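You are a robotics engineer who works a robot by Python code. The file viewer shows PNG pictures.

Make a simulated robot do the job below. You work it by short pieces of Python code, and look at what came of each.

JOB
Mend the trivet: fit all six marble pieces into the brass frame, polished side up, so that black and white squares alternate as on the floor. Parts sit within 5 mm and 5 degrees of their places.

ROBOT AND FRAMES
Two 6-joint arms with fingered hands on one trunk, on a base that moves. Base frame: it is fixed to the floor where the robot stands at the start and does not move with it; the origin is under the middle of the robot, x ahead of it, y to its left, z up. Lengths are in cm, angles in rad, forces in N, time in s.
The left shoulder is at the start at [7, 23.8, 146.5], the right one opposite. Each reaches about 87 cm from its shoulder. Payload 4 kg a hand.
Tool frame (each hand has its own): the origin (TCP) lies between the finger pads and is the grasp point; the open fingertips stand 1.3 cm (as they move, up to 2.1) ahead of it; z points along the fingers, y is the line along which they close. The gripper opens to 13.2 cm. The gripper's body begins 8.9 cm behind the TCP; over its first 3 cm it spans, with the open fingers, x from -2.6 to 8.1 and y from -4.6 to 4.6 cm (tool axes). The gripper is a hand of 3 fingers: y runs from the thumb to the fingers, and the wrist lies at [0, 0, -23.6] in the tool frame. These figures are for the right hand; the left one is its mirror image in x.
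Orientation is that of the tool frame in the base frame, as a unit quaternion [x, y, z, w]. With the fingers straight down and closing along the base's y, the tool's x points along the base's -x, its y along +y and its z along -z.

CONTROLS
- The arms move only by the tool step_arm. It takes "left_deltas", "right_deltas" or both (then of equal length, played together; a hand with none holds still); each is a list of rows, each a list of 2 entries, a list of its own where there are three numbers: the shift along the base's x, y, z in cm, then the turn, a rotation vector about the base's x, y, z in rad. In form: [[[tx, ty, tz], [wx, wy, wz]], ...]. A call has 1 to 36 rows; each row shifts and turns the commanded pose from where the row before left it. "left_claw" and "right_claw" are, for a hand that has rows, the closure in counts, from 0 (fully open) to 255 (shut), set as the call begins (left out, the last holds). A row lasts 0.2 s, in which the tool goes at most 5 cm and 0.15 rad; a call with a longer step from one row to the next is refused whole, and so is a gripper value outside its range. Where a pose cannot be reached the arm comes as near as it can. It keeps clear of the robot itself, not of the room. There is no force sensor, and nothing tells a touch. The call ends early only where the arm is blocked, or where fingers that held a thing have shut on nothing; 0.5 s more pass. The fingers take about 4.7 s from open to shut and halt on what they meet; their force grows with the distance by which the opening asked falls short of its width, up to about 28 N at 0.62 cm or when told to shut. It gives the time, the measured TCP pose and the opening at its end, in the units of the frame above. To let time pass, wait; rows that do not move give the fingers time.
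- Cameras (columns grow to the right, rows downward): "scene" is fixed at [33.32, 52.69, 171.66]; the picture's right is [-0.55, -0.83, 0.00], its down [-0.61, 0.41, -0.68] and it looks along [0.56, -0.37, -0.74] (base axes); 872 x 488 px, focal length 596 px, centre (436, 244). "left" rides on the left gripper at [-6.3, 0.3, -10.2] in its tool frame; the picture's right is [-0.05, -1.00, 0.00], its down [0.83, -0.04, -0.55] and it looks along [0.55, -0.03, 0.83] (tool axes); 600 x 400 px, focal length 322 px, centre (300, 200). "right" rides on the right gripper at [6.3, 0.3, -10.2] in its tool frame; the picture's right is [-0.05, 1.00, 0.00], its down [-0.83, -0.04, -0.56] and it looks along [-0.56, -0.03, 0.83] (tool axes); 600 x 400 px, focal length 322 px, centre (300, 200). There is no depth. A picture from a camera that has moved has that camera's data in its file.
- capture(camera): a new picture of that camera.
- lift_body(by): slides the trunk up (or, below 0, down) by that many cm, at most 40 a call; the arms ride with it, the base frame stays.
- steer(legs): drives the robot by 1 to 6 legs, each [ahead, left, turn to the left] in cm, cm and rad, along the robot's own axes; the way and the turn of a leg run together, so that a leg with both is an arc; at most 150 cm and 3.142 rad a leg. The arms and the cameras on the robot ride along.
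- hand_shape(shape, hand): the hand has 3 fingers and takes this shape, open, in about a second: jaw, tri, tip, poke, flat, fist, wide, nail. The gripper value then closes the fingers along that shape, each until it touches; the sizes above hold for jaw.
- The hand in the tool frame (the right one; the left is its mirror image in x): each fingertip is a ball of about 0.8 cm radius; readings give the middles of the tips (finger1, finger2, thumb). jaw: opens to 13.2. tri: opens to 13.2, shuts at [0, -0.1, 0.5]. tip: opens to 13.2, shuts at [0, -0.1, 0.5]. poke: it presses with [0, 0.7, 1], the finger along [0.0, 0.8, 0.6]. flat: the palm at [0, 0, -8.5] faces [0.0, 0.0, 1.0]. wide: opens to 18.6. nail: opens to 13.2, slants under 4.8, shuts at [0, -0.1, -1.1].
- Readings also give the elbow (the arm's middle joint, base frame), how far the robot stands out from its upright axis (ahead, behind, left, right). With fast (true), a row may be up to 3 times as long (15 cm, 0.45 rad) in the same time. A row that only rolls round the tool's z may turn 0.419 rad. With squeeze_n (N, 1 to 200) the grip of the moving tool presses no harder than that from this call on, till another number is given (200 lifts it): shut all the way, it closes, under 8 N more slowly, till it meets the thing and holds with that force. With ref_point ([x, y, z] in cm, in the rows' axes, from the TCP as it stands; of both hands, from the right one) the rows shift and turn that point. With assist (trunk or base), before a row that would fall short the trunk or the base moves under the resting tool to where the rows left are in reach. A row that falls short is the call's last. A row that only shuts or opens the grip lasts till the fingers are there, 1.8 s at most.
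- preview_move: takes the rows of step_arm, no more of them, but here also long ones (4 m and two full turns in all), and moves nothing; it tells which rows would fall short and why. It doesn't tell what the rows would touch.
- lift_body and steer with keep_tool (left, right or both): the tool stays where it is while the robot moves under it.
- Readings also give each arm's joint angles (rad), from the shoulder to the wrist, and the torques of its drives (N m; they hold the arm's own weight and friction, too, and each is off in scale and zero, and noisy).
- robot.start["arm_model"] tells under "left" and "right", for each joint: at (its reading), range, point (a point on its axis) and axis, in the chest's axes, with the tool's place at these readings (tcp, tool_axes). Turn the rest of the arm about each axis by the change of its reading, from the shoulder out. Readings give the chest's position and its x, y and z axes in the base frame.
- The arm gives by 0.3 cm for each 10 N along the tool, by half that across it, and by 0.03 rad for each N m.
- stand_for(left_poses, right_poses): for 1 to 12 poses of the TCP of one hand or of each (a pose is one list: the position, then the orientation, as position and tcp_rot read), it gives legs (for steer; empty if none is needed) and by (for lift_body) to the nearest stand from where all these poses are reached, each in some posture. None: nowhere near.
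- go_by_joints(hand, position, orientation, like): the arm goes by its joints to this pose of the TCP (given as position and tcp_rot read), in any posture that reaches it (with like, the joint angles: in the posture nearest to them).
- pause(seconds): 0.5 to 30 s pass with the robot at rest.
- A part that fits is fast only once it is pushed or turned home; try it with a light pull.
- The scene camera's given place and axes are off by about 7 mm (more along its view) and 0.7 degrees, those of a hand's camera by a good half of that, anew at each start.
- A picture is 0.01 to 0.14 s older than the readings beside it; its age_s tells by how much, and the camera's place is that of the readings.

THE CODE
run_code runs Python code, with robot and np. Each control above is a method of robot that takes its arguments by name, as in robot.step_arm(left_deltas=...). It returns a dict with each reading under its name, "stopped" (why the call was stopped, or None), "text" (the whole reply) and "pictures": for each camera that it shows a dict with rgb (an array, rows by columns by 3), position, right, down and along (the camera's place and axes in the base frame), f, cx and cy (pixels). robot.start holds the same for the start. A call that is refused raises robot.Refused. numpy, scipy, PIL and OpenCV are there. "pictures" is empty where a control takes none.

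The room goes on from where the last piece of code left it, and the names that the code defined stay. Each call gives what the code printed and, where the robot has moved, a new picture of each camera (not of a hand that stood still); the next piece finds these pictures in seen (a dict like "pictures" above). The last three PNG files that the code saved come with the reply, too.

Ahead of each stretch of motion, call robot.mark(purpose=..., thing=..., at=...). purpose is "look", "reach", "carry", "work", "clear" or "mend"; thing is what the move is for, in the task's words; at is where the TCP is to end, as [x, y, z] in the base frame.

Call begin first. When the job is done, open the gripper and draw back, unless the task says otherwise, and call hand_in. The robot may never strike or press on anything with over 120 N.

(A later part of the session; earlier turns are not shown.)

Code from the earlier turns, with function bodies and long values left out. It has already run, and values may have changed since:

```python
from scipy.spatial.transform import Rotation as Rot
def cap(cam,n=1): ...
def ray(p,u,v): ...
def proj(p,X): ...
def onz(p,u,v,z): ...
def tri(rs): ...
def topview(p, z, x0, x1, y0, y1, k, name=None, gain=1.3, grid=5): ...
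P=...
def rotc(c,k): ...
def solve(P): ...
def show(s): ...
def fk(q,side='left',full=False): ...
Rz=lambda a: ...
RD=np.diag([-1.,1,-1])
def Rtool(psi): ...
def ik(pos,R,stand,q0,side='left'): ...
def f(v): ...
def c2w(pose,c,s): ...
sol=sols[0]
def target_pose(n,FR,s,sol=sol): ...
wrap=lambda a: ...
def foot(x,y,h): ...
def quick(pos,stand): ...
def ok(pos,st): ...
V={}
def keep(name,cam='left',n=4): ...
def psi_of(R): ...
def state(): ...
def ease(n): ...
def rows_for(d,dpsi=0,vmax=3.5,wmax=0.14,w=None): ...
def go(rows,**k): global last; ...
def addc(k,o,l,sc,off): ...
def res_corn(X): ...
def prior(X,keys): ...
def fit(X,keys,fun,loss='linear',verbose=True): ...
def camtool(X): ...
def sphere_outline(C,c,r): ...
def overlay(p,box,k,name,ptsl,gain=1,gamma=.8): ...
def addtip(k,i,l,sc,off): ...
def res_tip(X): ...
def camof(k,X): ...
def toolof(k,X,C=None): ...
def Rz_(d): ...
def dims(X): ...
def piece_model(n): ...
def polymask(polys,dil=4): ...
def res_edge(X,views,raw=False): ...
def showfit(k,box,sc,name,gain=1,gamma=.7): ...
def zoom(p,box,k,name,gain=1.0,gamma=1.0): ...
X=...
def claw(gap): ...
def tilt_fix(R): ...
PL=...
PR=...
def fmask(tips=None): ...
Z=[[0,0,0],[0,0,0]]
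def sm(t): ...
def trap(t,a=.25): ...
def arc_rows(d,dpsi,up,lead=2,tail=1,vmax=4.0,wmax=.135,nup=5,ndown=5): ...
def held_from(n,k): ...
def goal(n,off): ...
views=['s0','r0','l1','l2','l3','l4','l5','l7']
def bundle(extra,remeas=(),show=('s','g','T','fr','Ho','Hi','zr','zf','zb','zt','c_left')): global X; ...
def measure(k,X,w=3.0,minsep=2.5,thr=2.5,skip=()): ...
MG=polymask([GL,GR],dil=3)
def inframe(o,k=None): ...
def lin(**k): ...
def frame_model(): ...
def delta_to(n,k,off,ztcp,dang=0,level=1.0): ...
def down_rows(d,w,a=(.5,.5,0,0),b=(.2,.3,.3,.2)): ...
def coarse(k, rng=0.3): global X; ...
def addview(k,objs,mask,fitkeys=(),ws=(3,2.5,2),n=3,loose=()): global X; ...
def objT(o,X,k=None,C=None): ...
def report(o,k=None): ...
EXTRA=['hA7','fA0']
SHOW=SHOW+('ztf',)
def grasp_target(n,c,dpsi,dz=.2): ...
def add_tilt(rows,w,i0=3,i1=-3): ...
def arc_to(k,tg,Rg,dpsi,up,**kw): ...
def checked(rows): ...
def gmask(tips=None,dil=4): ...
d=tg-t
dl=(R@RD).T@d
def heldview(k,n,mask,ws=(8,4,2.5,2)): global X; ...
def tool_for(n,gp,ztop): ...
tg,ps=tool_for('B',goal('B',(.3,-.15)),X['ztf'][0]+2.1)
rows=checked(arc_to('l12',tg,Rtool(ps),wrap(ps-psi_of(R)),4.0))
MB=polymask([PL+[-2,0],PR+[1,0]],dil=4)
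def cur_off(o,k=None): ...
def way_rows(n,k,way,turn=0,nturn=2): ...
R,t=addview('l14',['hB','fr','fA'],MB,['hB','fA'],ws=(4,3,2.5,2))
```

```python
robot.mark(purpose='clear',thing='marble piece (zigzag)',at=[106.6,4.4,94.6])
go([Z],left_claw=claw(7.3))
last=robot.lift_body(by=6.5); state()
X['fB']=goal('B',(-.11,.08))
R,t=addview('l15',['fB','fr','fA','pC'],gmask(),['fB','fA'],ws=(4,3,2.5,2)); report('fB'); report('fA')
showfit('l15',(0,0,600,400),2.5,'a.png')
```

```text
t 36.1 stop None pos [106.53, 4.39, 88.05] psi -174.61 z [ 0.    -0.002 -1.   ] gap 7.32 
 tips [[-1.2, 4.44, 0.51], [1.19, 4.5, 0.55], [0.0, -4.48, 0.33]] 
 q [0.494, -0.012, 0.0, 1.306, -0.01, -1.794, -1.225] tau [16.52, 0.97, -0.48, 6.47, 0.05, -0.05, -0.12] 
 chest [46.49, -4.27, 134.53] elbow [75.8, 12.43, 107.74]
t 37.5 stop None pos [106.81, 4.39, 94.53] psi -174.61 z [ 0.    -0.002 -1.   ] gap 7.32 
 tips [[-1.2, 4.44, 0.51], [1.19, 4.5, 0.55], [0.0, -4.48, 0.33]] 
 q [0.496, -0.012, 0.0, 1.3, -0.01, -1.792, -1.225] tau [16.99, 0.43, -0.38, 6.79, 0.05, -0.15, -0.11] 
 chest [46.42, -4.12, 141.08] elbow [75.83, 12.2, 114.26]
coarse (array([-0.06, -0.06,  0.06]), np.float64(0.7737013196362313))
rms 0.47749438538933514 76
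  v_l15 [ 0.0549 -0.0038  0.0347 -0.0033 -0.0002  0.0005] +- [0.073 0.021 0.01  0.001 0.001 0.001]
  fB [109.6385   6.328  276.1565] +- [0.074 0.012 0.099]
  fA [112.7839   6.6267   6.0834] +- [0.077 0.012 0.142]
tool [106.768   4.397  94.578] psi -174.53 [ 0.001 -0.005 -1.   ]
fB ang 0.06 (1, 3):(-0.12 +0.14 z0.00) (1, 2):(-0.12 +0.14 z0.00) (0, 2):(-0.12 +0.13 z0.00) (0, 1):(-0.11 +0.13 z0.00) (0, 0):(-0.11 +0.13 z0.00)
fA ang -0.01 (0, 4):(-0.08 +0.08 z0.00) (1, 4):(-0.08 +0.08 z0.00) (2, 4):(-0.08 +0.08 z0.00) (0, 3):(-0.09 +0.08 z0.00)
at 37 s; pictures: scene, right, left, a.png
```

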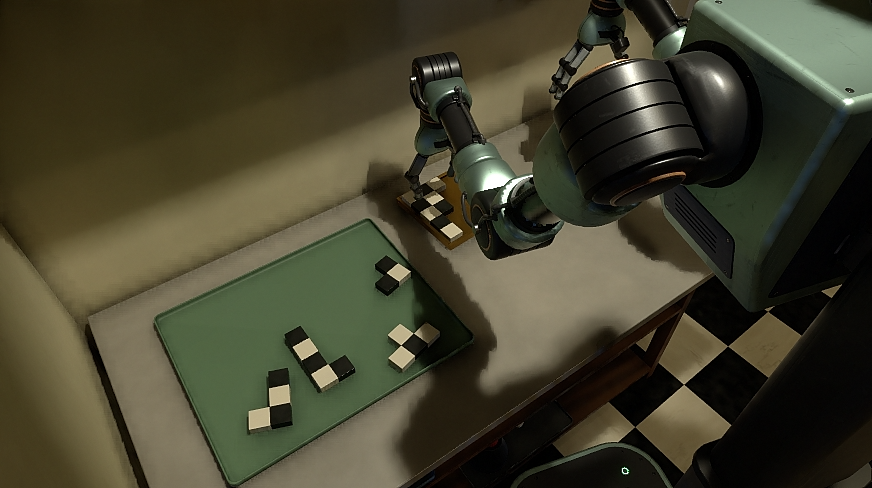

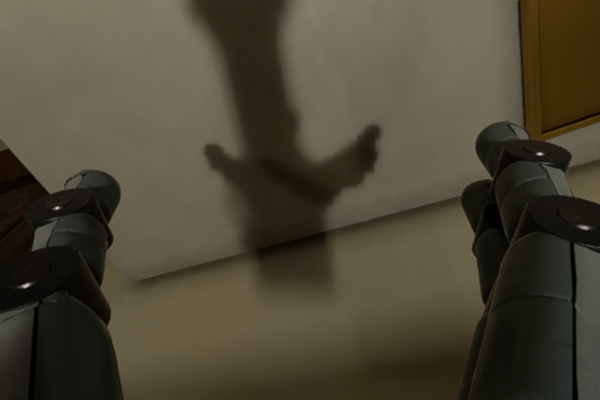

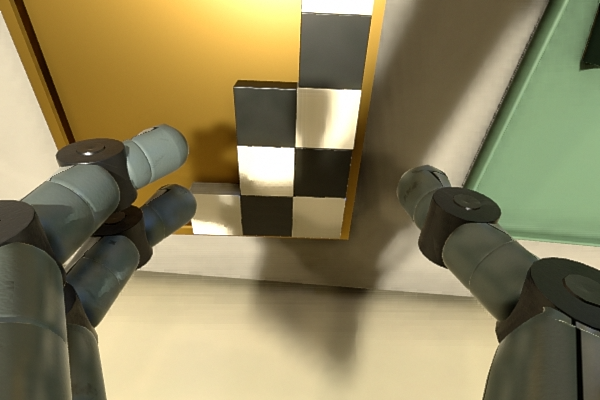

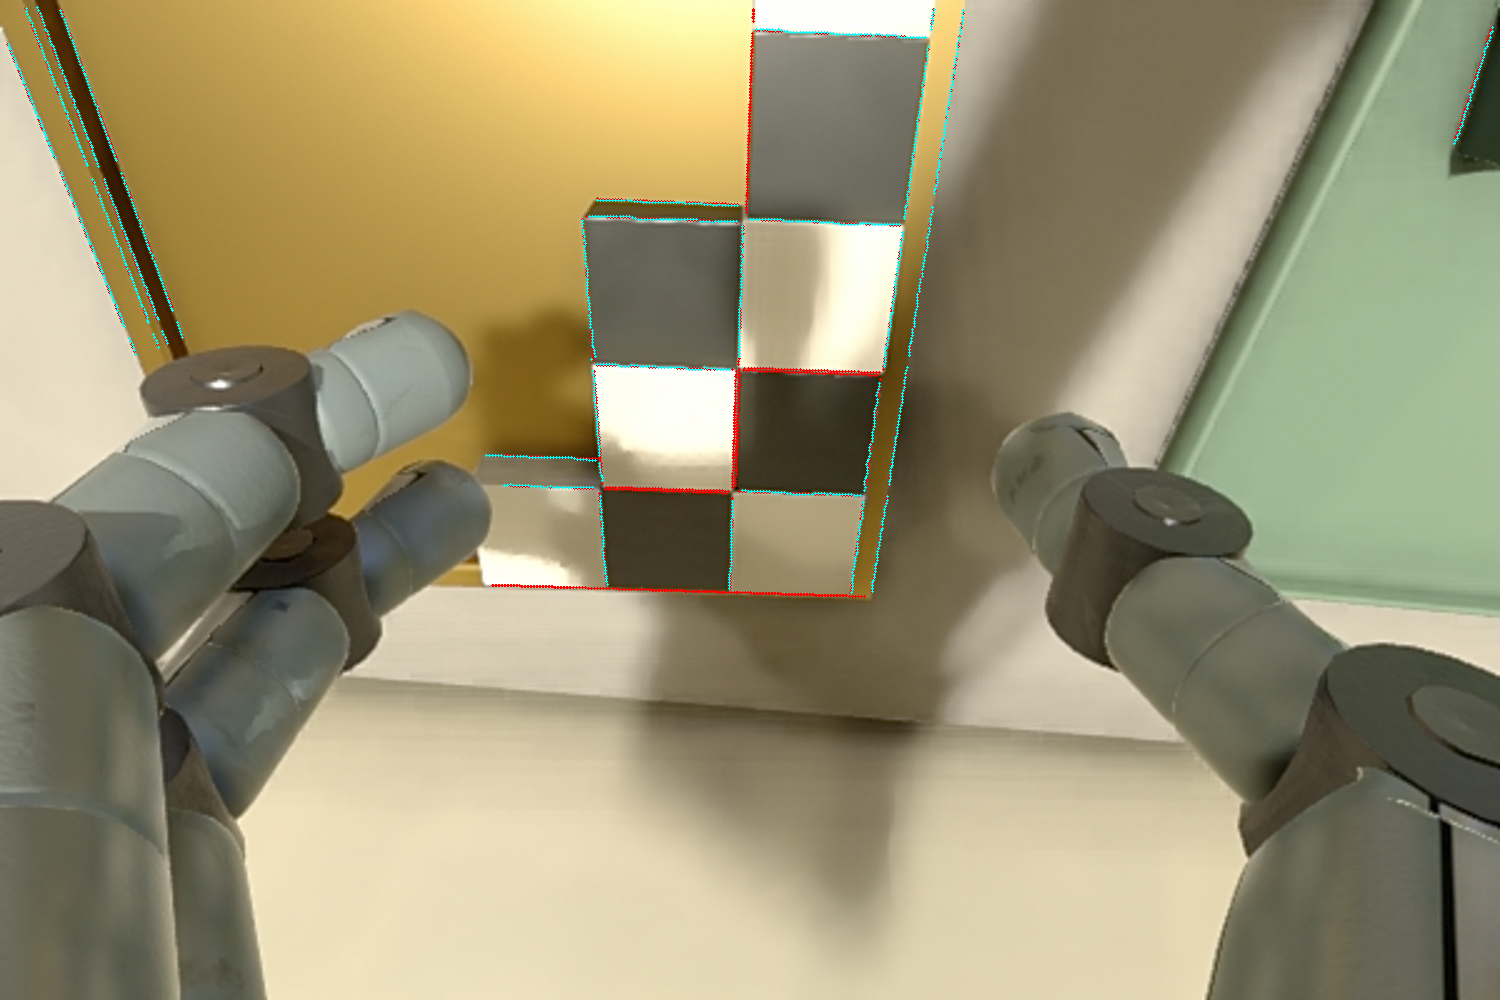

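```python
def freeze(k,names,tag):
    for o in names:
        X[o+tag]=X[o].copy()
        if o+tag not in EXTRA: EXTRA.append(o+tag)
        V[k]['objs']=[o+tag if a==o else a for a in V[k]['objs']]
freeze('l13',['hB'],'13');freeze('l14',['hB'],'14')
for k in('l13','l14','l15'): freeze(k,['fA'],'0')
freeze('l15',['fB'],'0'); X['fA0']=np.array([112.71,6.6,6.0]); X['fB0'][0]-=.07; X['v_l15'][0]-=.07
views+=['l11','l13','l14','l15']; bundle(EXTRA,['l11','l13','l14','l15'],SHOW)
X['fA']=X['fA0'].copy();X['fB']=X['fB0'].copy();report('fA');report('fB')
tg,ps=grasp_target('D',(0,1.24),-180,dz=.18); R,t=toolof('l15',X); print(tg,ps)
rows=checked(arc_to('l15',tg,Rtool(ps),wrap(ps-psi_of(R)),90.2-t[2],lead=0,tail=3,nup=13,ndown=5))
robot.mark(purpose='reach',thing='marble piece (long L)',at=tg.tolist())
go(rows,left_claw=claw(4.9))
R,t=addview('l16',['pD','pF','pC'],gmask()); print(tg-t)
```

```text
s [3.2098]; g [0.0587]; T [1.3806]; fr [107.0007  -0.4981   6.0452]; Ho [8.7741]; Hi [8.1882]; Hw [8.0635]; zr [86.9119]; zc [86.7852]; zf [86.2127]; zb [85.3089]; zt [87.0063]; c_left [ 0.1841 -0.1428  0.9129  0.0016  0.0005  0.0036]; ztf [87.7858]; hA7 [-3.4215 -0.0178 90.0148 -0.1609 -0.1166 -0.8737]; fA0 [112.6899   6.6242   5.9173]; hB13 [-3.0499 -1.6332 90.6253 -0.2112 -0.2221  0.3332]; hB14 [-3.0498 -1.6281 90.5839 -0.2033 -0.2685  0.417 ]; fB0 [109.5522   6.3323 276.0634]; 
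{'s0': 0.48, 'r0': 0.11, 'l1': 0.19, 'l2': 0.31, 'l3': 0.19, 'l4': 0.14, 'l5': 0.26, 'l7': 0.3, 'l10': 0.2, 'l11': 0.28, 'l13': 0.2, 'l14': 0.15, 'l15': 0.11}
v [-0.043 -0.011  0.013 -0.001  0.001 -0.   ]
fA ang -0.13 (0, 4):(-0.06 -0.01 z0.00) (1, 4):(-0.06 -0.02 z0.00) (2, 4):(-0.06 -0.03 z0.00) (0, 3):(-0.07 -0.01 z0.00)
fB ang 0.02 (1, 3):(-0.10 +0.05 z0.00) (1, 2):(-0.10 +0.05 z0.00) (0, 2):(-0.10 +0.05 z0.00) (0, 1):(-0.10 +0.05 z0.00) (0, 0):(-0.10 +0.05 z0.00)
[88.698 40.621 87.186] -176.864244768418
17 every row is in reach
left fingertips at the last pose, as now bent (base frame): [[87.8, 36.2, 86.7], [90.2, 36.3, 86.6], [88.5, 45.2, 86.8]]
t 41.1 stop None pos [88.64, 40.7, 87.14] psi -176.79 z [-0.006  0.004 -1.   ] gap 4.87 
 tips [[-1.17, 3.19, 0.46], [1.14, 3.22, 0.56], [0.05, -3.42, 0.37]] 
 q [-0.49, 1.091, 0.0, 1.613, 1.07, -1.101, -1.222] tau [2.45, 10.76, -0.54, 3.39, -0.01, 0.05, -0.09] 
 chest [46.31, -4.13, 141.09] elbow [61.66, 45.76, 126.46]
coarse (array([-0.  , -0.06, -0.06]), np.float64(0.7723309414850946))
rms 0.9908853437360411 56
  v_l16 [-0.002  -0.0348 -0.048  -0.0006  0.0009  0.0006] +- [0.008 0.011 0.007 0.001 0.001 0.   ]
tool [88.626 40.632 87.117] psi -176.61 [-0.004  0.002 -1.   ]
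[ 0.072 -0.011  0.07 ]
at 41 s; pictures: scene, left
```

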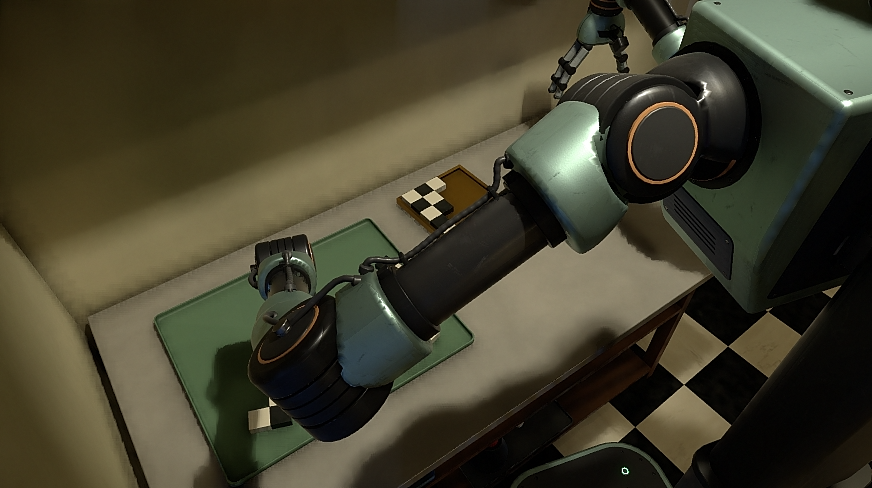

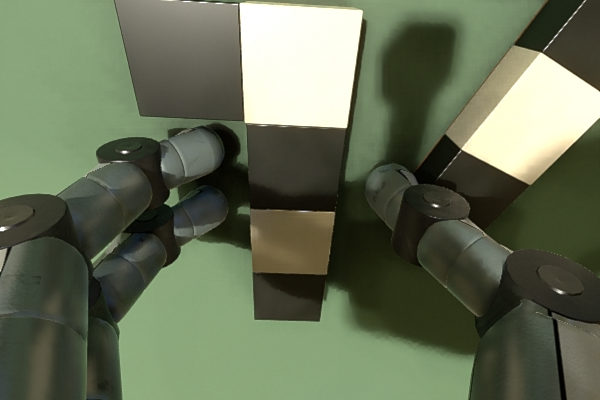

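```python
X['hD']=held_from('D','l16')
go([Z],left_claw=255,squeeze_n=16)
R,t=heldview('l17','D',MG); print(t)
assert 2.5<last['left_finger_gap']<3.2
tg,ps=tool_for('D',goal('D',(.15,.35)),X['ztf'][0]+2.1); print(tg,ps)
rows=checked(arc_to('l17',tg,Rtool(ps),wrap(ps-psi_of(R)),4.0))
robot.mark(purpose='carry',thing='marble piece (long L)',at=[tg[0],tg[1],88.1])
go(rows)
R,t=addview('l18',['hD','fr','fA','fB','pC'],MG,['hD'],ws=(6,3,2.5,2)); report('hD','l18')
showfit('l18',(0,0,600,400),2.5,'a.png')
```

```text
t 42.8 stop None pos [88.63, 40.71, 87.12] psi -176.68 z [-0.004  0.004 -1.   ] gap 2.68 
 tips [[-1.2, 2.08, 0.51], [1.24, 2.11, 0.48], [0.05, -2.04, 0.39]] 
 q [-0.492, 1.091, 0.0, 1.613, 1.068, -1.101, -1.222] tau [3.23, 11.14, -0.44, 3.21, 0.08, -0.04, -0.13] 
 chest [46.31, -4.11, 141.09] elbow [61.66, 45.76, 126.46]
rms 0.7445511368706916 30
  hD [  3.9023  -0.0333 179.8336  -0.1248   0.5709   0.3374] +- [0.005 0.004 0.038 0.014 0.216 0.088]
[88.627 40.694 87.132]
[101.268  -3.787  90.011] -83.78837993698815
20 left hand would fall short: row 17, 18, 19 (row 17: the arm would meet the robot's body; short by 2.0 cm and 0.07 rad; no clear posture reaches the last pose from here; it does with the base 0.0 cm ahead and -10.0 to the left; it does with the tool turned by [-0.262, -0.035, 0.0] rad about the base axes; with assist the robot looks for a place from which the rows are in reach)
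left fingertips at the last pose, as now bent (base frame): [[103.6, -4.8, 89.6], [103.3, -2.4, 89.6], [99.3, -4.0, 89.7]]
Traceback (most recent call last):
  File "code39", line 7, in <module>
    rows=checked(arc_to('l17',tg,Rtool(ps),wrap(ps-psi_of(R)),4.0))
  File "code33", line 16, in checked
    pv=robot.preview_move(left_deltas=rows)['text']; print(len(rows),pv); assert pv.startswith('every'); return rows
                                                                                 ~~~~~~~~~~~~~^^^^^^^^^
AssertionError
at 43 s; pictures: scene, left
```

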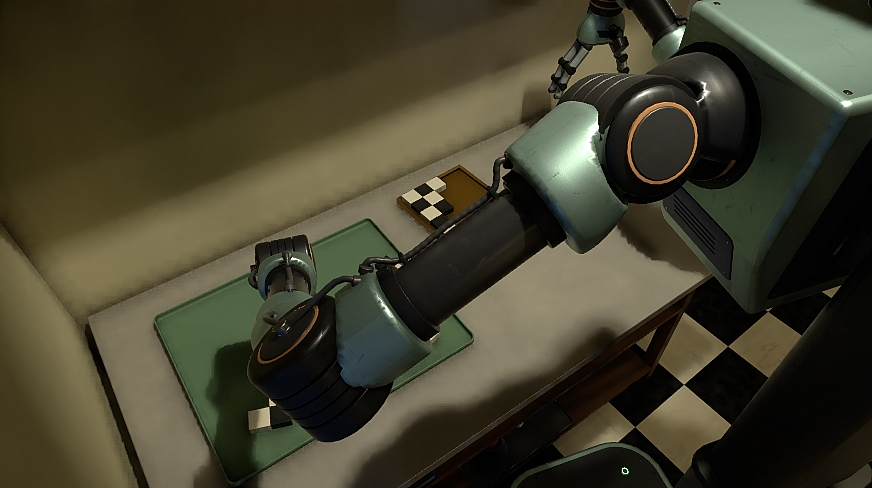

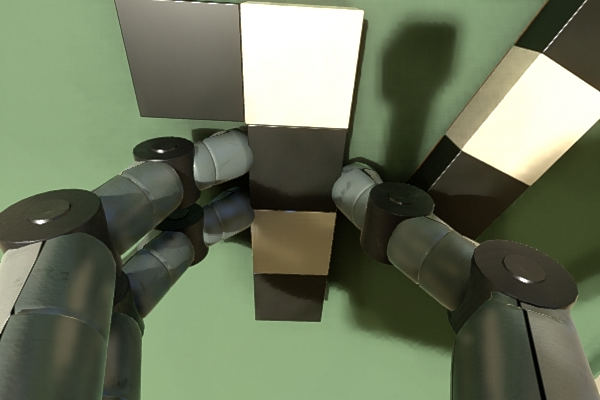

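```python
rows=arc_to('l17',tg,Rtool(ps),wrap(ps-psi_of(R)),4.0)
print(robot.preview_move(left_deltas=rows,right_deltas=[[[-.3,-1,0],[0,0,0]]]*len(rows))['text'][:260])
def stand(dx=0,dy=0,dh=0,dz=0):
    c=last['chest position']; return (c[0]+dx,c[1]+dy,-0.2475+dh,c[2]+dz)
def test(pos,psi,dx=0,dy=0,dh=0,dz=0):
    # the same pose as seen from a shifted stand
    s0=stand(); s1=stand(dx,dy,dh,dz)
    p=Rz(-dh)@(np.array(pos)-[s1[0],s1[1],s1[3]])+[s0[0],s0[1],s0[3]]; a=psi-np.degrees(dh)
    Rn=Rot.from_quat(last['left_tcp_rot']).as_matrix(); t=np.array(last['left_position']); via=np.array([100,20,t[2]+1])
    tx=robot.preview_move(left_deltas=[[(via-t).tolist(),[0,0,float(np.radians(wrap(a+90)-wrap(psi_of(Rn)+90)))]],[(p-via).tolist(),[0,0,0]]])['text'].split('\n')[0]
    q,e=ik(pos,Rtool(psi),s1,[.5,0,0,1.2,0,-1.7,np.clip(1.58+np.radians(psi)-s1[2],-2.9,2.9)])
    print(pos,psi,(dx,dy,dh,dz),q,round(e,1),tx[:120])
for dy in(0,-1,-2,-3): test([101.1,-3.8,88],-84,0,dy)
for dh in(-.04,-.08): test([101.1,-3.8,88],-84,0,0,dh); test([101.3,-3.8,90.5],-84,0,0,dh)
test([101.1,-3.8,88],-84,0,0,0,-7)
test([107.5,-5.4,88.8],-174); test([113.7,-3.3,88.8],-84,dz=-7)
```

```text
left hand would fall short: row 17, 18, 19 (row 17: the arm would meet the robot's body; short by 2.0 cm and 0.07 rad; no clear posture reaches the last pose from here; it does with the base 0.0 cm ahead and -10.0 to the left; it does with the tool turned by [
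[101.1, -3.8, 88] -84 (0, 0, 0, 0) [ 0.399 -0.216  0.     1.194 -0.198 -1.604  0.432] 0.0 left hand would fall short: row 2 (row 2: the arm would meet the robot's body; short by 1.9 cm and 0.0 rad; the last pos
[101.1, -3.8, 88] -84 (0, -1, 0, 0) [ 0.387 -0.198  0.     1.217 -0.183 -1.613  0.421] 0.0 left hand would fall short: row 2 (row 2: the arm would meet the robot's body; short by 1.0 cm and 0.0 rad; the last pos
[101.1, -3.8, 88] -84 (0, -2, 0, 0) [ 0.375 -0.179  0.     1.239 -0.166 -1.622  0.41 ] 0.0 every row is in reach
[101.1, -3.8, 88] -84 (0, -3, 0, 0) [ 0.364 -0.159  0.     1.26  -0.148 -1.631  0.401] 0.0 every row is in reach
[101.1, -3.8, 88] -84 (0, 0, -0.04, 0) [ 0.371 -0.176  0.     1.246 -0.163 -1.625  0.448] 0.0 every row is in reach
[101.3, -3.8, 90.5] -84 (0, 0, -0.04, 0) [ 0.377 -0.183  0.     1.315 -0.171 -1.699  0.439] 0.0 every row is in reach
[101.1, -3.8, 88] -84 (0, 0, -0.08, 0) [ 0.343 -0.133  0.     1.296 -0.125 -1.644  0.468] 0.0 every row is in reach
[101.3, -3.8, 90.5] -84 (0, 0, -0.08, 0) [ 0.35  -0.138  0.     1.363 -0.131 -1.719  0.461] 0.0 every row is in reach
[101.1, -3.8, 88] -84 (0, 0, 0, -7) [ 0.41  -0.248  0.     1.394 -0.233 -1.812  0.397] 0.0 left hand would fall short: row 2 (row 2: the arm would meet the robot's body; short by 3.2 cm and 0.0 rad; no clear pos
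[107.5, -5.4, 88.8] -174 (0, 0, 0, 0) [ 0.683 -0.176  0.     0.772 -0.136 -1.467 -1.092] 0.0 every row is in reach
[113.7, -3.3, 88.8] -84 (0, 0, 0, -7) [ 0.936 -0.106  0.     0.554 -0.062 -1.496  0.443] 0.0 every row is in reach
at 43 s; pictures: scene
```

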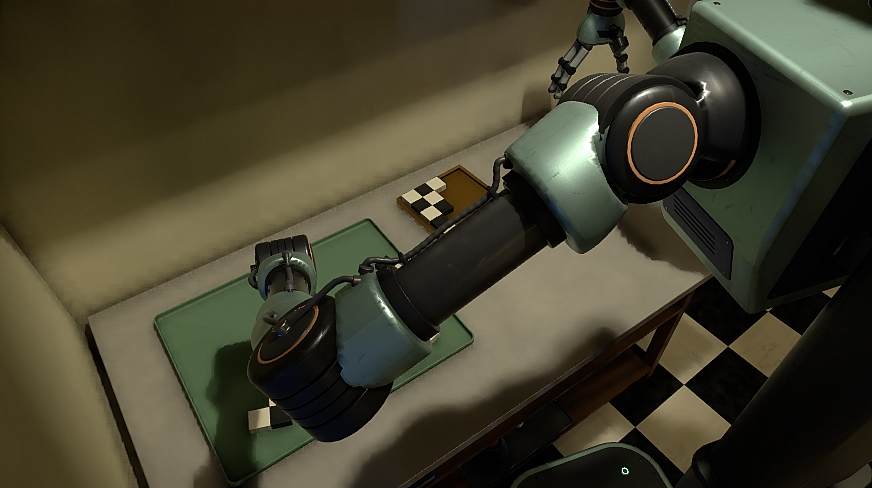

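```python
pF=grasp_target('F',(1,1.1),-180); pE=grasp_target('E',(1,.5),-90); pC=grasp_target('C',(1,.9),-180); print(pF,pE,pC)
for st in[(0,-3,0,3.5),(0,-3,0,0)]:
    test([101.1,-3.8,88],-84,*st); test([101.3,-3.8,91],-84,*st)
    test(pF[0],pF[1],*st); test(pF[0]+[0,0,3],pF[1],*st); test([107.3,-.5,88.8],-174,*st)
    test(pE[0],pE[1],*st); test(pE[0]+[0,0,3],pE[1],*st); test([107.5,-5.4,88.8],-174,*st); print()
for dz in(-6,-8): test([113.7,-3.3,88.8],-84,0,-3,0,dz); test(pC[0],pC[1],0,-3,0,dz)
```

```text
(array([85.872, 47.704, 87.206]), np.float64(-200.28024452723864)) (array([83.441, 25.585, 87.206]), np.float64(-73.760667348284)) (array([99.719, 19.938, 87.206]), np.float64(-164.20625957844572))
[101.1, -3.8, 88] -84 (0, -3, 0, 3.5) [ 0.376 -0.147  0.     1.133 -0.137 -1.516  0.415] 0.0 every row is in reach
[101.3, -3.8, 91] -84 (0, -3, 0, 3.5) [ 0.371 -0.156  0.     1.234 -0.144 -1.612  0.404] 0.0 every row is in reach
[85.872 47.704 87.206] -200.28024452723864 (0, -3, 0, 3.5) [-0.492  1.073  0.     1.26   1.251 -0.957 -2.013] 0.0 every row is in reach
[85.872 47.704 90.206] -200.28024452723864 (0, -3, 0, 3.5) [-0.651  1.239  0.     1.366  1.399 -0.871 -1.932] 0.0 every row is in reach
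[107.3, -0.5, 88.8] -174 (0, -3, 0, 3.5) [ 0.578 -0.043  0.     0.857 -0.035 -1.439 -1.19 ] 0.0 every row is in reach
[83.441 25.585 87.206] -73.760667348284 (0, -3, 0, 3.5) [-0.464  0.689  0.     1.829  0.63  -1.314  0.699] 0.0 every row is in reach
[83.441 25.585 90.206] -73.760667348284 (0, -3, 0, 3.5) [-0.504  0.796  0.     1.925  0.702 -1.33   0.789] 0.0 every row is in reach
[107.5, -5.4, 88.8] -174 (0, -3, 0, 3.5) [ 0.671 -0.121  0.     0.69  -0.096 -1.369 -1.123] 0.0 every row is in reach

[101.1, -3.8, 88] -84 (0, -3, 0, 0) [ 0.364 -0.159  0.     1.26  -0.148 -1.631  0.401] 0.0 every row is in reach
[101.3, -3.8, 91] -84 (0, -3, 0, 0) [ 0.372 -0.168  0.     1.343 -0.157 -1.72   0.39 ] 0.0 every row is in reach
[85.872 47.704 87.206] -200.28024452723864 (0, -3, 0, 0) [-0.687  1.275  0.     1.382  1.434 -0.846 -1.92 ] 0.0 every row is in reach
[85.872 47.704 90.206] -200.28024452723864 (0, -3, 0, 0) [-0.971  1.571  0.     1.429  1.781 -0.639 -1.93 ] 0.7 left hand would fall short: row 2 (row 2: the arm can't take that pose from this posture; short by 4.8 cm and 0.0 rad; t
[107.3, -0.5, 88.8] -174 (0, -3, 0, 0) [ 0.552 -0.046  0.     1.011 -0.038 -1.567 -1.194] 0.0 every row is in reach
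[83.441 25.585 87.206] -73.760667348284 (0, -3, 0, 0) [-0.511  0.816  0.     1.94   0.715 -1.33   0.805] 0.0 every row is in reach
[83.441 25.585 90.206] -73.760667348284 (0, -3, 0, 0) [-0.558  0.962  0.     2.027  0.807 -1.308  0.914] 0.0 every row is in reach
[107.5, -5.4, 88.8] -174 (0, -3, 0, 0) [ 0.628 -0.129  0.     0.877 -0.104 -1.512 -1.136] 0.0 every row is in reach

[113.7, -3.3, 88.8] -84 (0, -3, 0, -6) [ 0.875 -0.059  0.     0.64  -0.037 -1.519  0.4  ] 0.0 every row is in reach
[99.719 19.938 87.206] -164.20625957844572 (0, -3, 0, -6) [ 0.143  0.484  0.     1.618  0.489 -1.759 -1.025] 0.0 every row is in reach
[113.7, -3.3, 88.8] -84 (0, -3, 0, -8) [ 0.861 -0.061  0.     0.73  -0.039 -1.595  0.398] 0.0 every row is in reach
[99.719 19.938 87.206] -164.20625957844572 (0, -3, 0, -8) [ 0.152  0.508  0.     1.664  0.518 -1.807 -1.001] 0.0 every row is in reach
at 43 s; pictures: scene
```

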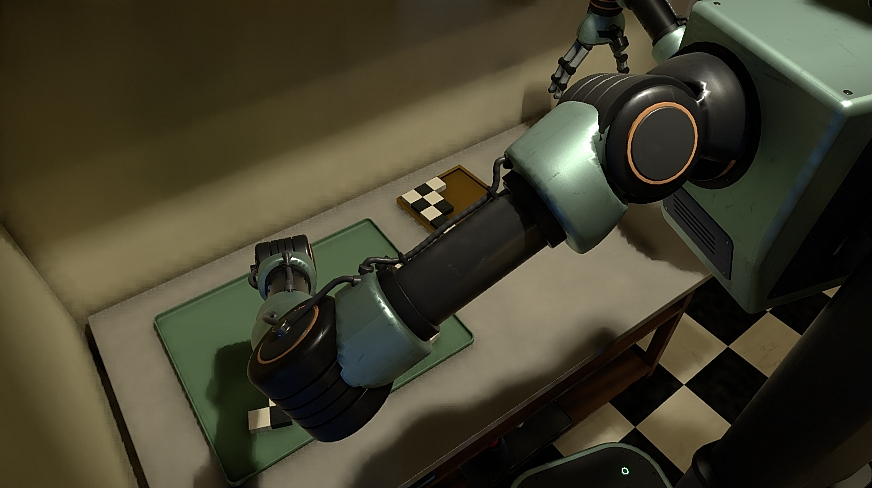

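```python
robot.mark(purpose='carry',thing='marble piece (long L)',at=[101.0,-3.8,88.1])
last=robot.lift_body(by=3.7); state()
assert 2.5<last['left_finger_gap']<3.2
last=robot.steer(legs=[[0.735,-2.91,0]]); state(); print(last['robot x, y, heading'])
R,t=addview('l17b',['hD','pF','pC','pE'],MG,['hD'],ws=(6,3,2.5,2))
tg,ps=tool_for('D',goal('D',(.15,.35)),X['ztf'][0]+2.1); print(tg,ps)
rows=checked(arc_to('l17b',tg,Rtool(ps),wrap(ps-psi_of(R)),0.3,lead=0,tail=1))
go(rows)
R,t=addview('l18',['hD','fr','fA','fB','pC'],MG,['hD'],ws=(6,3,2.5,2)); report('hD','l18')
showfit('l18',(0,0,600,400),2.5,'a.png')
```

```text
t 43.9 stop None pos [88.8, 40.72, 90.86] psi -176.56 z [-0.004  0.004 -1.   ] gap 2.67 
 tips [[-1.2, 2.08, 0.51], [1.24, 2.11, 0.48], [0.05, -2.04, 0.39]] 
 q [-0.496, 1.098, 0.0, 1.616, 1.073, -1.096, -1.218] tau [2.96, 11.23, -0.54, 3.47, 0.1, 0.02, -0.1] 
 chest [46.48, -3.94, 144.58] elbow [61.47, 45.91, 130.32]
t 45.4 stop None pos [88.72, 37.37, 91.02] psi -176.68 z [-0.006  0.006 -1.   ] gap 2.67 
 tips [[-1.2, 2.08, 0.51], [1.24, 2.11, 0.48], [0.05, -2.04, 0.39]] 
 q [-0.497, 1.098, 0.0, 1.618, 1.072, -1.098, -1.216] tau [3.82, 10.78, -0.42, 2.96, 0.07, 0.0, -0.15] 
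 chest [46.49, -7.35, 144.47] elbow [61.51, 42.88, 130.5]
[46.29, -7.05, -0.248]
coarse (array([-0.09, -0.03, -0.09]), np.float64(0.762386350974564))
rms 0.8123017578438287 64
  v_l17b [-0.0437 -0.0718 -0.0901 -0.0005  0.0018 -0.0014] +- [0.018 0.023 0.007 0.001 0.001 0.   ]
  hD [  3.9151  -0.0271 179.8085  -0.2175   0.023    1.5534] +- [0.005 0.004 0.039 0.014 0.227 0.09 ]
tool [88.619 37.395 90.953] psi -176.68 [-0.007  0.007 -1.   ]
[101.258  -3.776  90.103] -83.763309067401
18 every row is in reach
left fingertips at the last pose, as now bent (base frame): [[103.5, -4.5, 89.5], [103.2, -2.1, 89.6], [99.2, -3.8, 89.6]]
t 49.5 stop None pos [101.14, -3.45, 89.96] psi -84.00 z [ 0.001  0.004 -1.   ] gap 2.66 
 tips [[-1.2, 2.08, 0.51], [1.24, 2.11, 0.48], [0.05, -2.04, 0.39]] 
 q [0.353, -0.152, 0.0, 1.241, -0.147, -1.595, 0.401] tau [14.77, -1.41, -0.55, 7.36, 0.06, -0.01, -0.14] 
 chest [46.56, -7.2, 144.61] elbow [70.7, 6.01, 115.92]
coarse (array([ 0.09, -0.03, -0.06]), np.float64(0.7363722464360299))
rms 0.8313266728091038 76
  v_l18 [ 0.085  -0.0171 -0.0776 -0.0005  0.0011 -0.0009] +- [0.018 0.017 0.016 0.001 0.001 0.001]
  hD [  3.91    -0.0332 179.7562  -0.2202  -0.3189   1.5657] +- [0.005 0.004 0.048 0.015 0.234 0.093]
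tool [101.285  -3.531  89.998] psi -83.93 [ 0.     0.004 -1.   ]
hD ang -0.21 (4, 0):(-0.14 +0.38 z1.98) (4, 1):(-0.13 +0.38 z1.96) (3, 0):(-0.14 +0.39 z2.08) (2, 0):(-0.14 +0.40 z2.18) (1, 0):(-0.13 +0.41 z2.28)
at 49 s; pictures: scene, right, left, a.png
```

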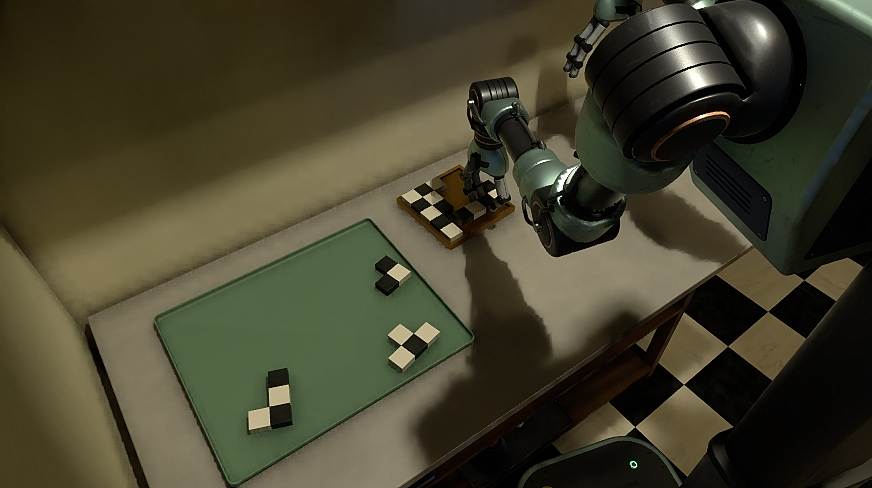

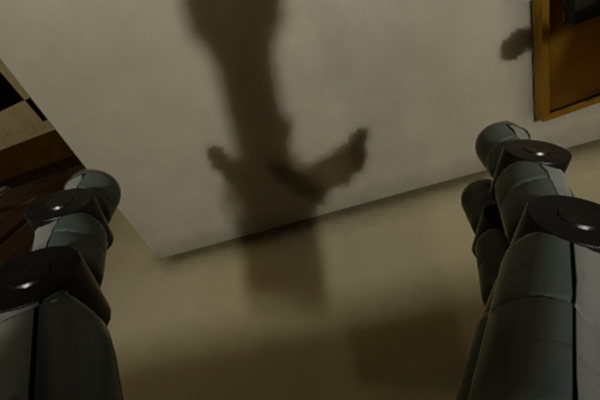

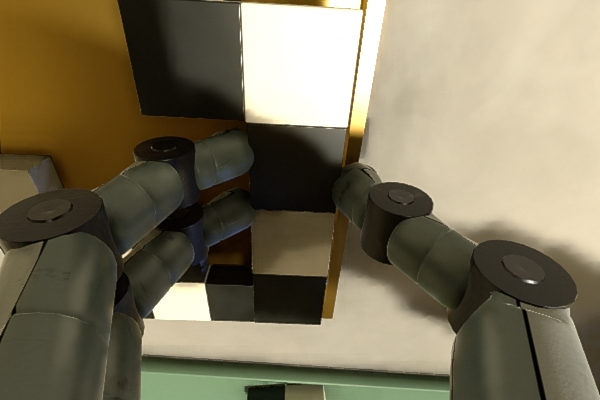

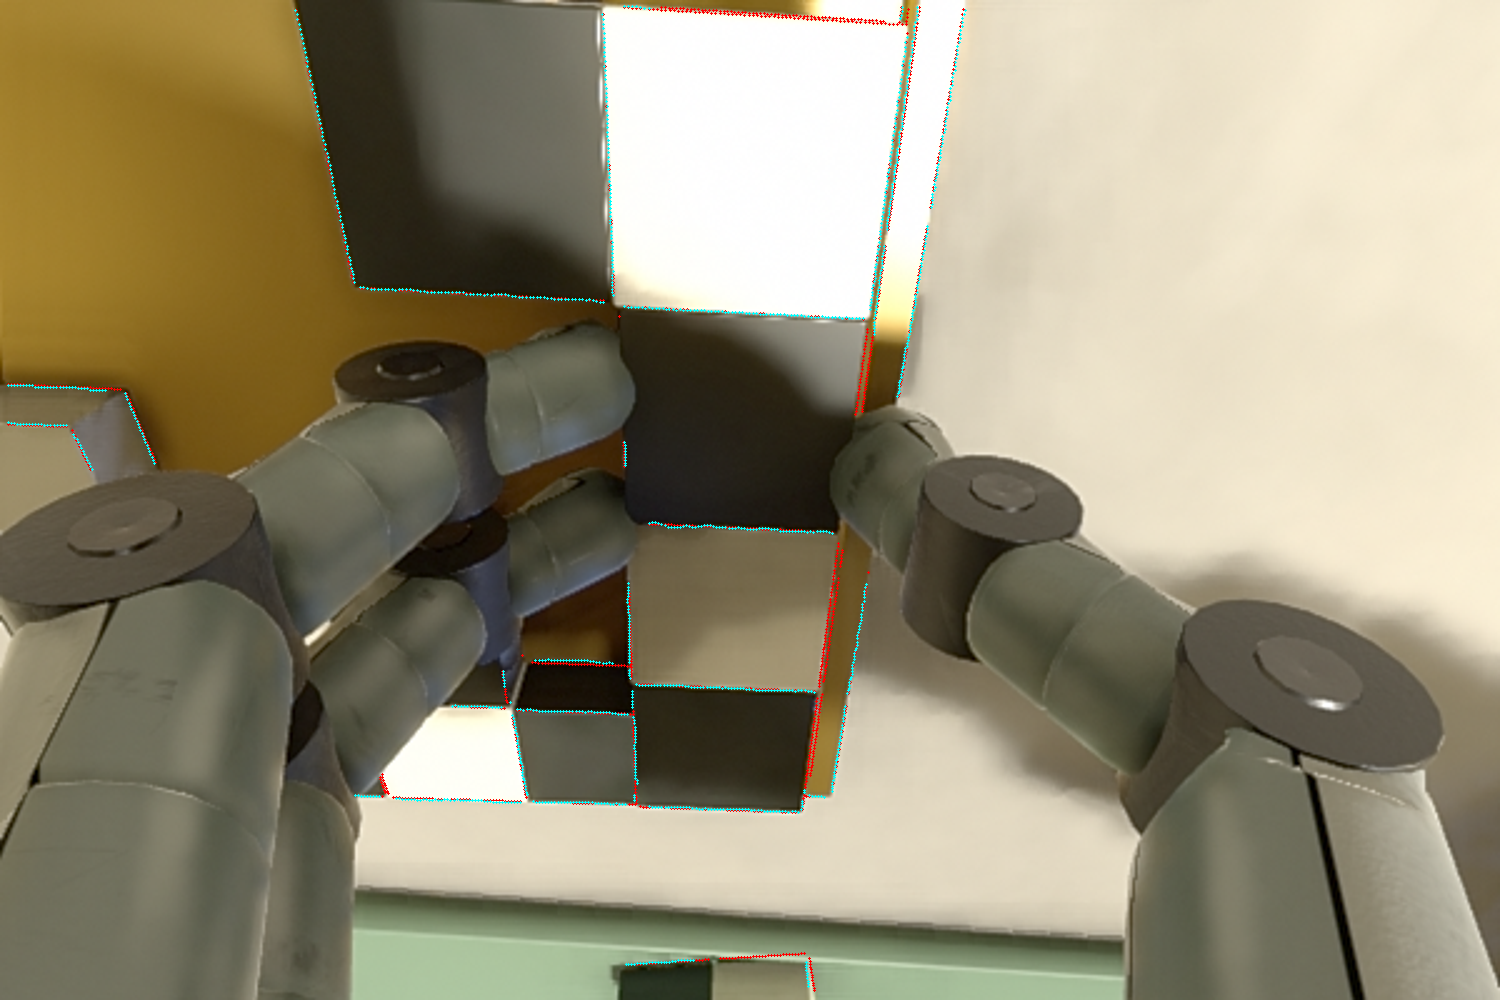

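```python
go(way_rows('D','l18',[(.08,.36,1.75),(.08,.32,1.15),(-.04,.28,.88),(-.04,.2,.48),(0,.06,.3),(.05,-.09,.27)],turn=.2))
R,t=addview('l19',['hD','fr','fA','fB','pC'],MG,['hD'],ws=(4,3,2.5,2)); report('hD','l19')
showfit('l19',(0,0,600,400),2.5,'a.png')
```

```text
t 51.0 stop None pos [100.88, -3.74, 88.32] psi -83.51 z [-0.003  0.005 -1.   ] gap 2.66 
 tips [[-1.2, 2.08, 0.51], [1.24, 2.11, 0.48], [0.05, -2.04, 0.39]] 
 q [0.349, -0.155, 0.0, 1.19, -0.15, -1.543, 0.419] tau [14.65, -1.72, -0.56, 7.3, 0.04, -0.06, -0.13] 
 chest [46.57, -7.21, 144.61] elbow [70.65, 5.98, 116.15]
coarse (array([-0.  ,  0.03, -0.06]), np.float64(0.7089300415648961))
rms 0.867526846882533 72
  v_l19 [-0.0057  0.0364 -0.0274 -0.0007  0.0005 -0.0007] +- [0.015 0.014 0.018 0.001 0.001 0.001]
  hD [  3.9045  -0.0272 179.7498  -0.2355  -0.3282   1.678 ] +- [0.005 0.005 0.054 0.015 0.241 0.096]
tool [100.863  -3.696  88.234] psi -83.50 [-0.002  0.003 -1.   ]
hD ang 0.21 (4, 0):(-0.03 -0.03 z0.20) (4, 1):(-0.04 -0.03 z0.18) (3, 0):(-0.03 -0.04 z0.31) (2, 0):(-0.02 -0.05 z0.41) (1, 0):(-0.02 -0.06 z0.51)
at 51 s; pictures: scene, left, a.png
```

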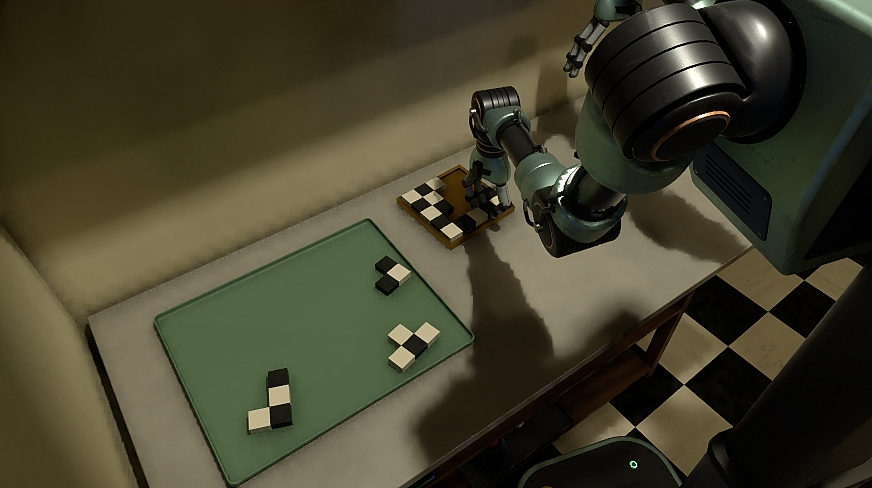

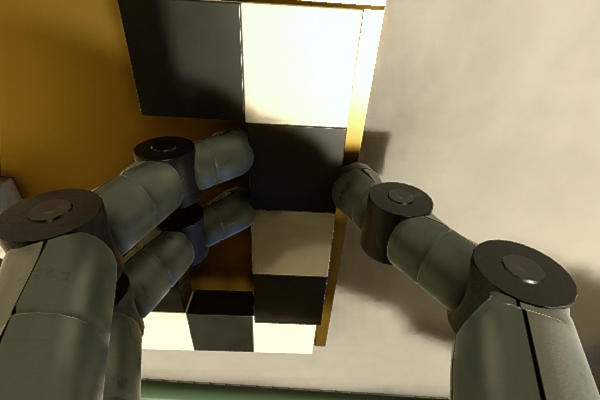

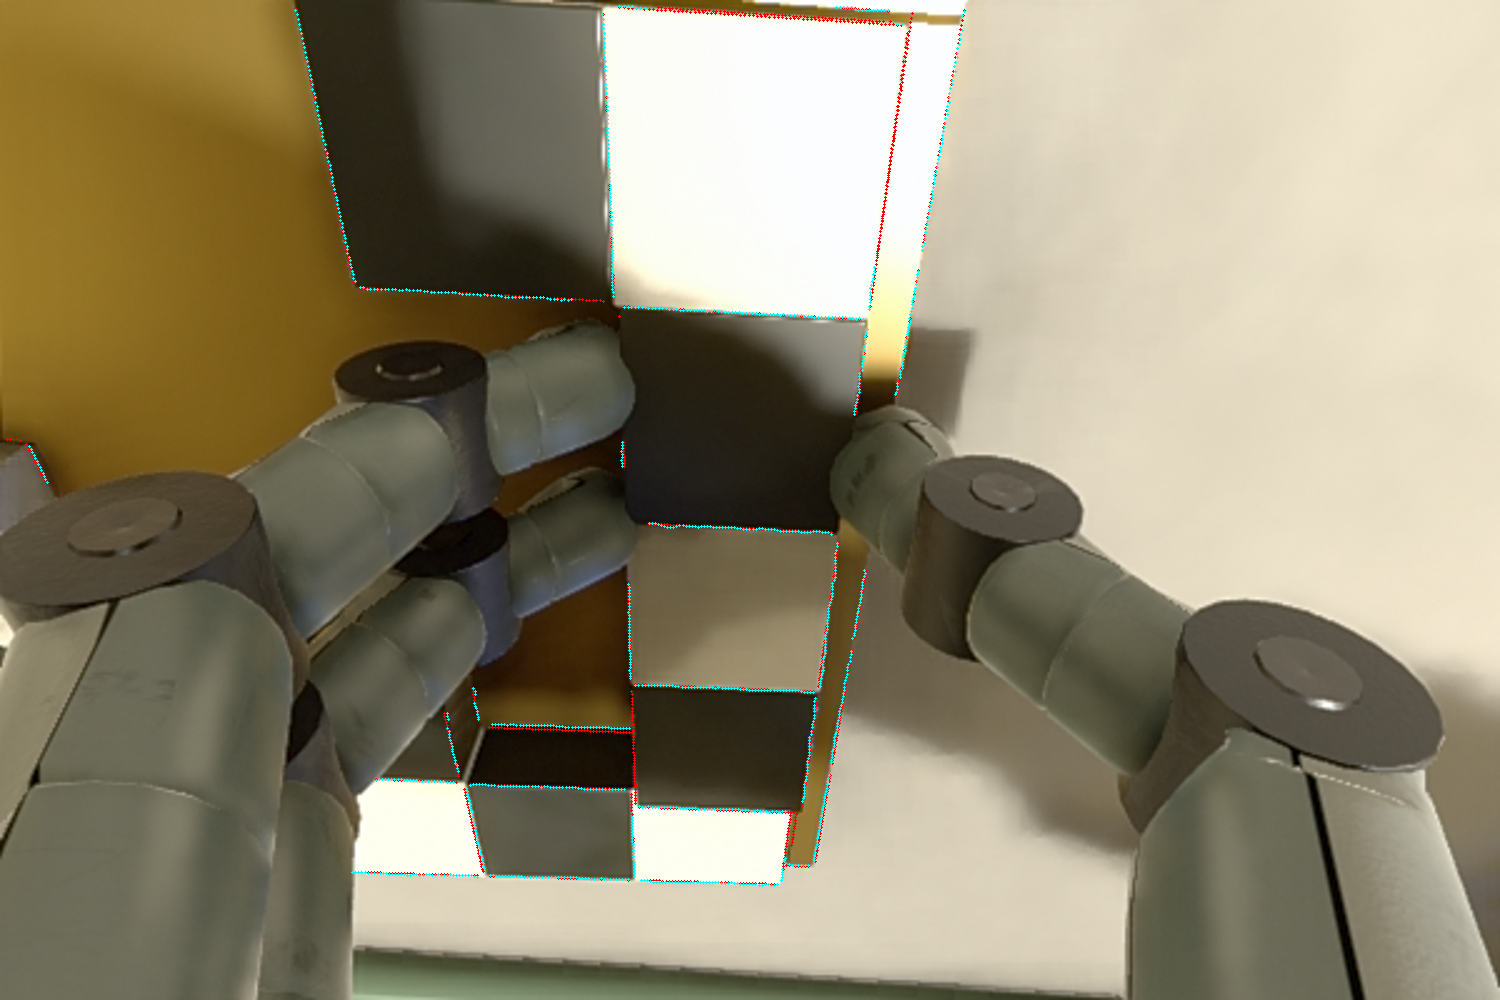

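```python
go(way_rows('D','l19',[(.08,-.11,.17)]))
R,t=addview('l20',['hD','fr','fA','fB','pC'],MG,['hD'],ws=(4,3,2.5,2)); report('hD','l20')
o,a=cur_off('hD','l20')
assert o[2]<.35 and o[1]<-.04
robot.mark(purpose='clear',thing='marble piece (long L)',at=[100.8,-3.8,91])
go([Z],left_claw=claw(4.7))
X['fD']=goal('D',o[:2])
R,t=addview('l21',['fD','fr','fA','fB','pC'],gmask(),['fD'],ws=(5,3,2.5,2),loose=['fD']); report('fD')
showfit('l21',(0,0,600,400),2.5,'a.png')
```

```text
t 51.7 stop None pos [100.92, -3.79, 88.04] psi -83.51 z [-0.003  0.005 -1.   ] gap 2.66 
 tips [[-1.2, 2.08, 0.51], [1.24, 2.11, 0.48], [0.05, -2.04, 0.39]] 
 q [0.349, -0.157, 0.0, 1.183, -0.154, -1.539, 0.421] tau [15.61, -3.39, -0.45, 6.72, 0.57, 0.29, -0.08] 
 chest [46.57, -7.15, 144.61] elbow [71.05, 6.11, 115.86]
coarse (array([-0.03, -0.  ,  0.03]), np.float64(0.6855708867778951))
rms 0.7996601418830502 72
  v_l20 [ 0.0473  0.0089 -0.0809  0.0001  0.001  -0.0012] +- [0.015 0.013 0.018 0.001 0.001 0.001]
  hD [  3.8808  -0.0423 179.4866  -0.1868  -0.4493   1.0298] +- [0.004 0.005 0.052 0.015 0.239 0.094]
tool [100.834  -3.835  88.15 ] psi -83.42 [-0.004  0.006 -1.   ]
hD ang 0.02 (4, 0):(+0.10 -0.09 z0.15) (4, 1):(+0.09 -0.09 z0.12) (3, 0):(+0.10 -0.09 z0.23) (2, 0):(+0.10 -0.09 z0.31) (1, 0):(+0.10 -0.09 z0.39)
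t 52.9 stop None pos [100.8, -4.03, 87.97] psi -83.51 z [ 0.001  0.004 -1.   ] gap 4.66 
 tips [[-1.22, 3.17, 0.57], [1.23, 3.17, 0.53], [0.0, -3.3, 0.37]] 
 q [0.351, -0.159, 0.0, 1.183, -0.154, -1.538, 0.421] tau [13.4, -0.77, -0.52, 6.57, 0.05, -0.05, -0.14] 
 chest [46.54, -7.21, 144.61] elbow [70.65, 6.04, 115.94]
coarse (array([-0.  , -0.  ,  0.09]), np.float64(0.7440214687579085))
rms 0.7811202285006624 80
  v_l21 [ 0.0343 -0.0097 -0.008  -0.001   0.0009  0.0008] +- [0.013 0.008 0.01  0.001 0.001 0.001]
  fD [101.2079  -7.6684  95.956 ] +- [0.007 0.004 0.053]
tool [100.82   -4.017  88.151] psi -83.44 [-0.002  0.003 -1.   ]
fD ang -0.09 (4, 0):(+0.10 -0.10 z0.00) (4, 1):(+0.11 -0.10 z0.00) (3, 0):(+0.10 -0.09 z0.00) (2, 0):(+0.10 -0.09 z0.00) (1, 0):(+0.10 -0.08 z0.00)
at 53 s; pictures: scene, left, a.png
```

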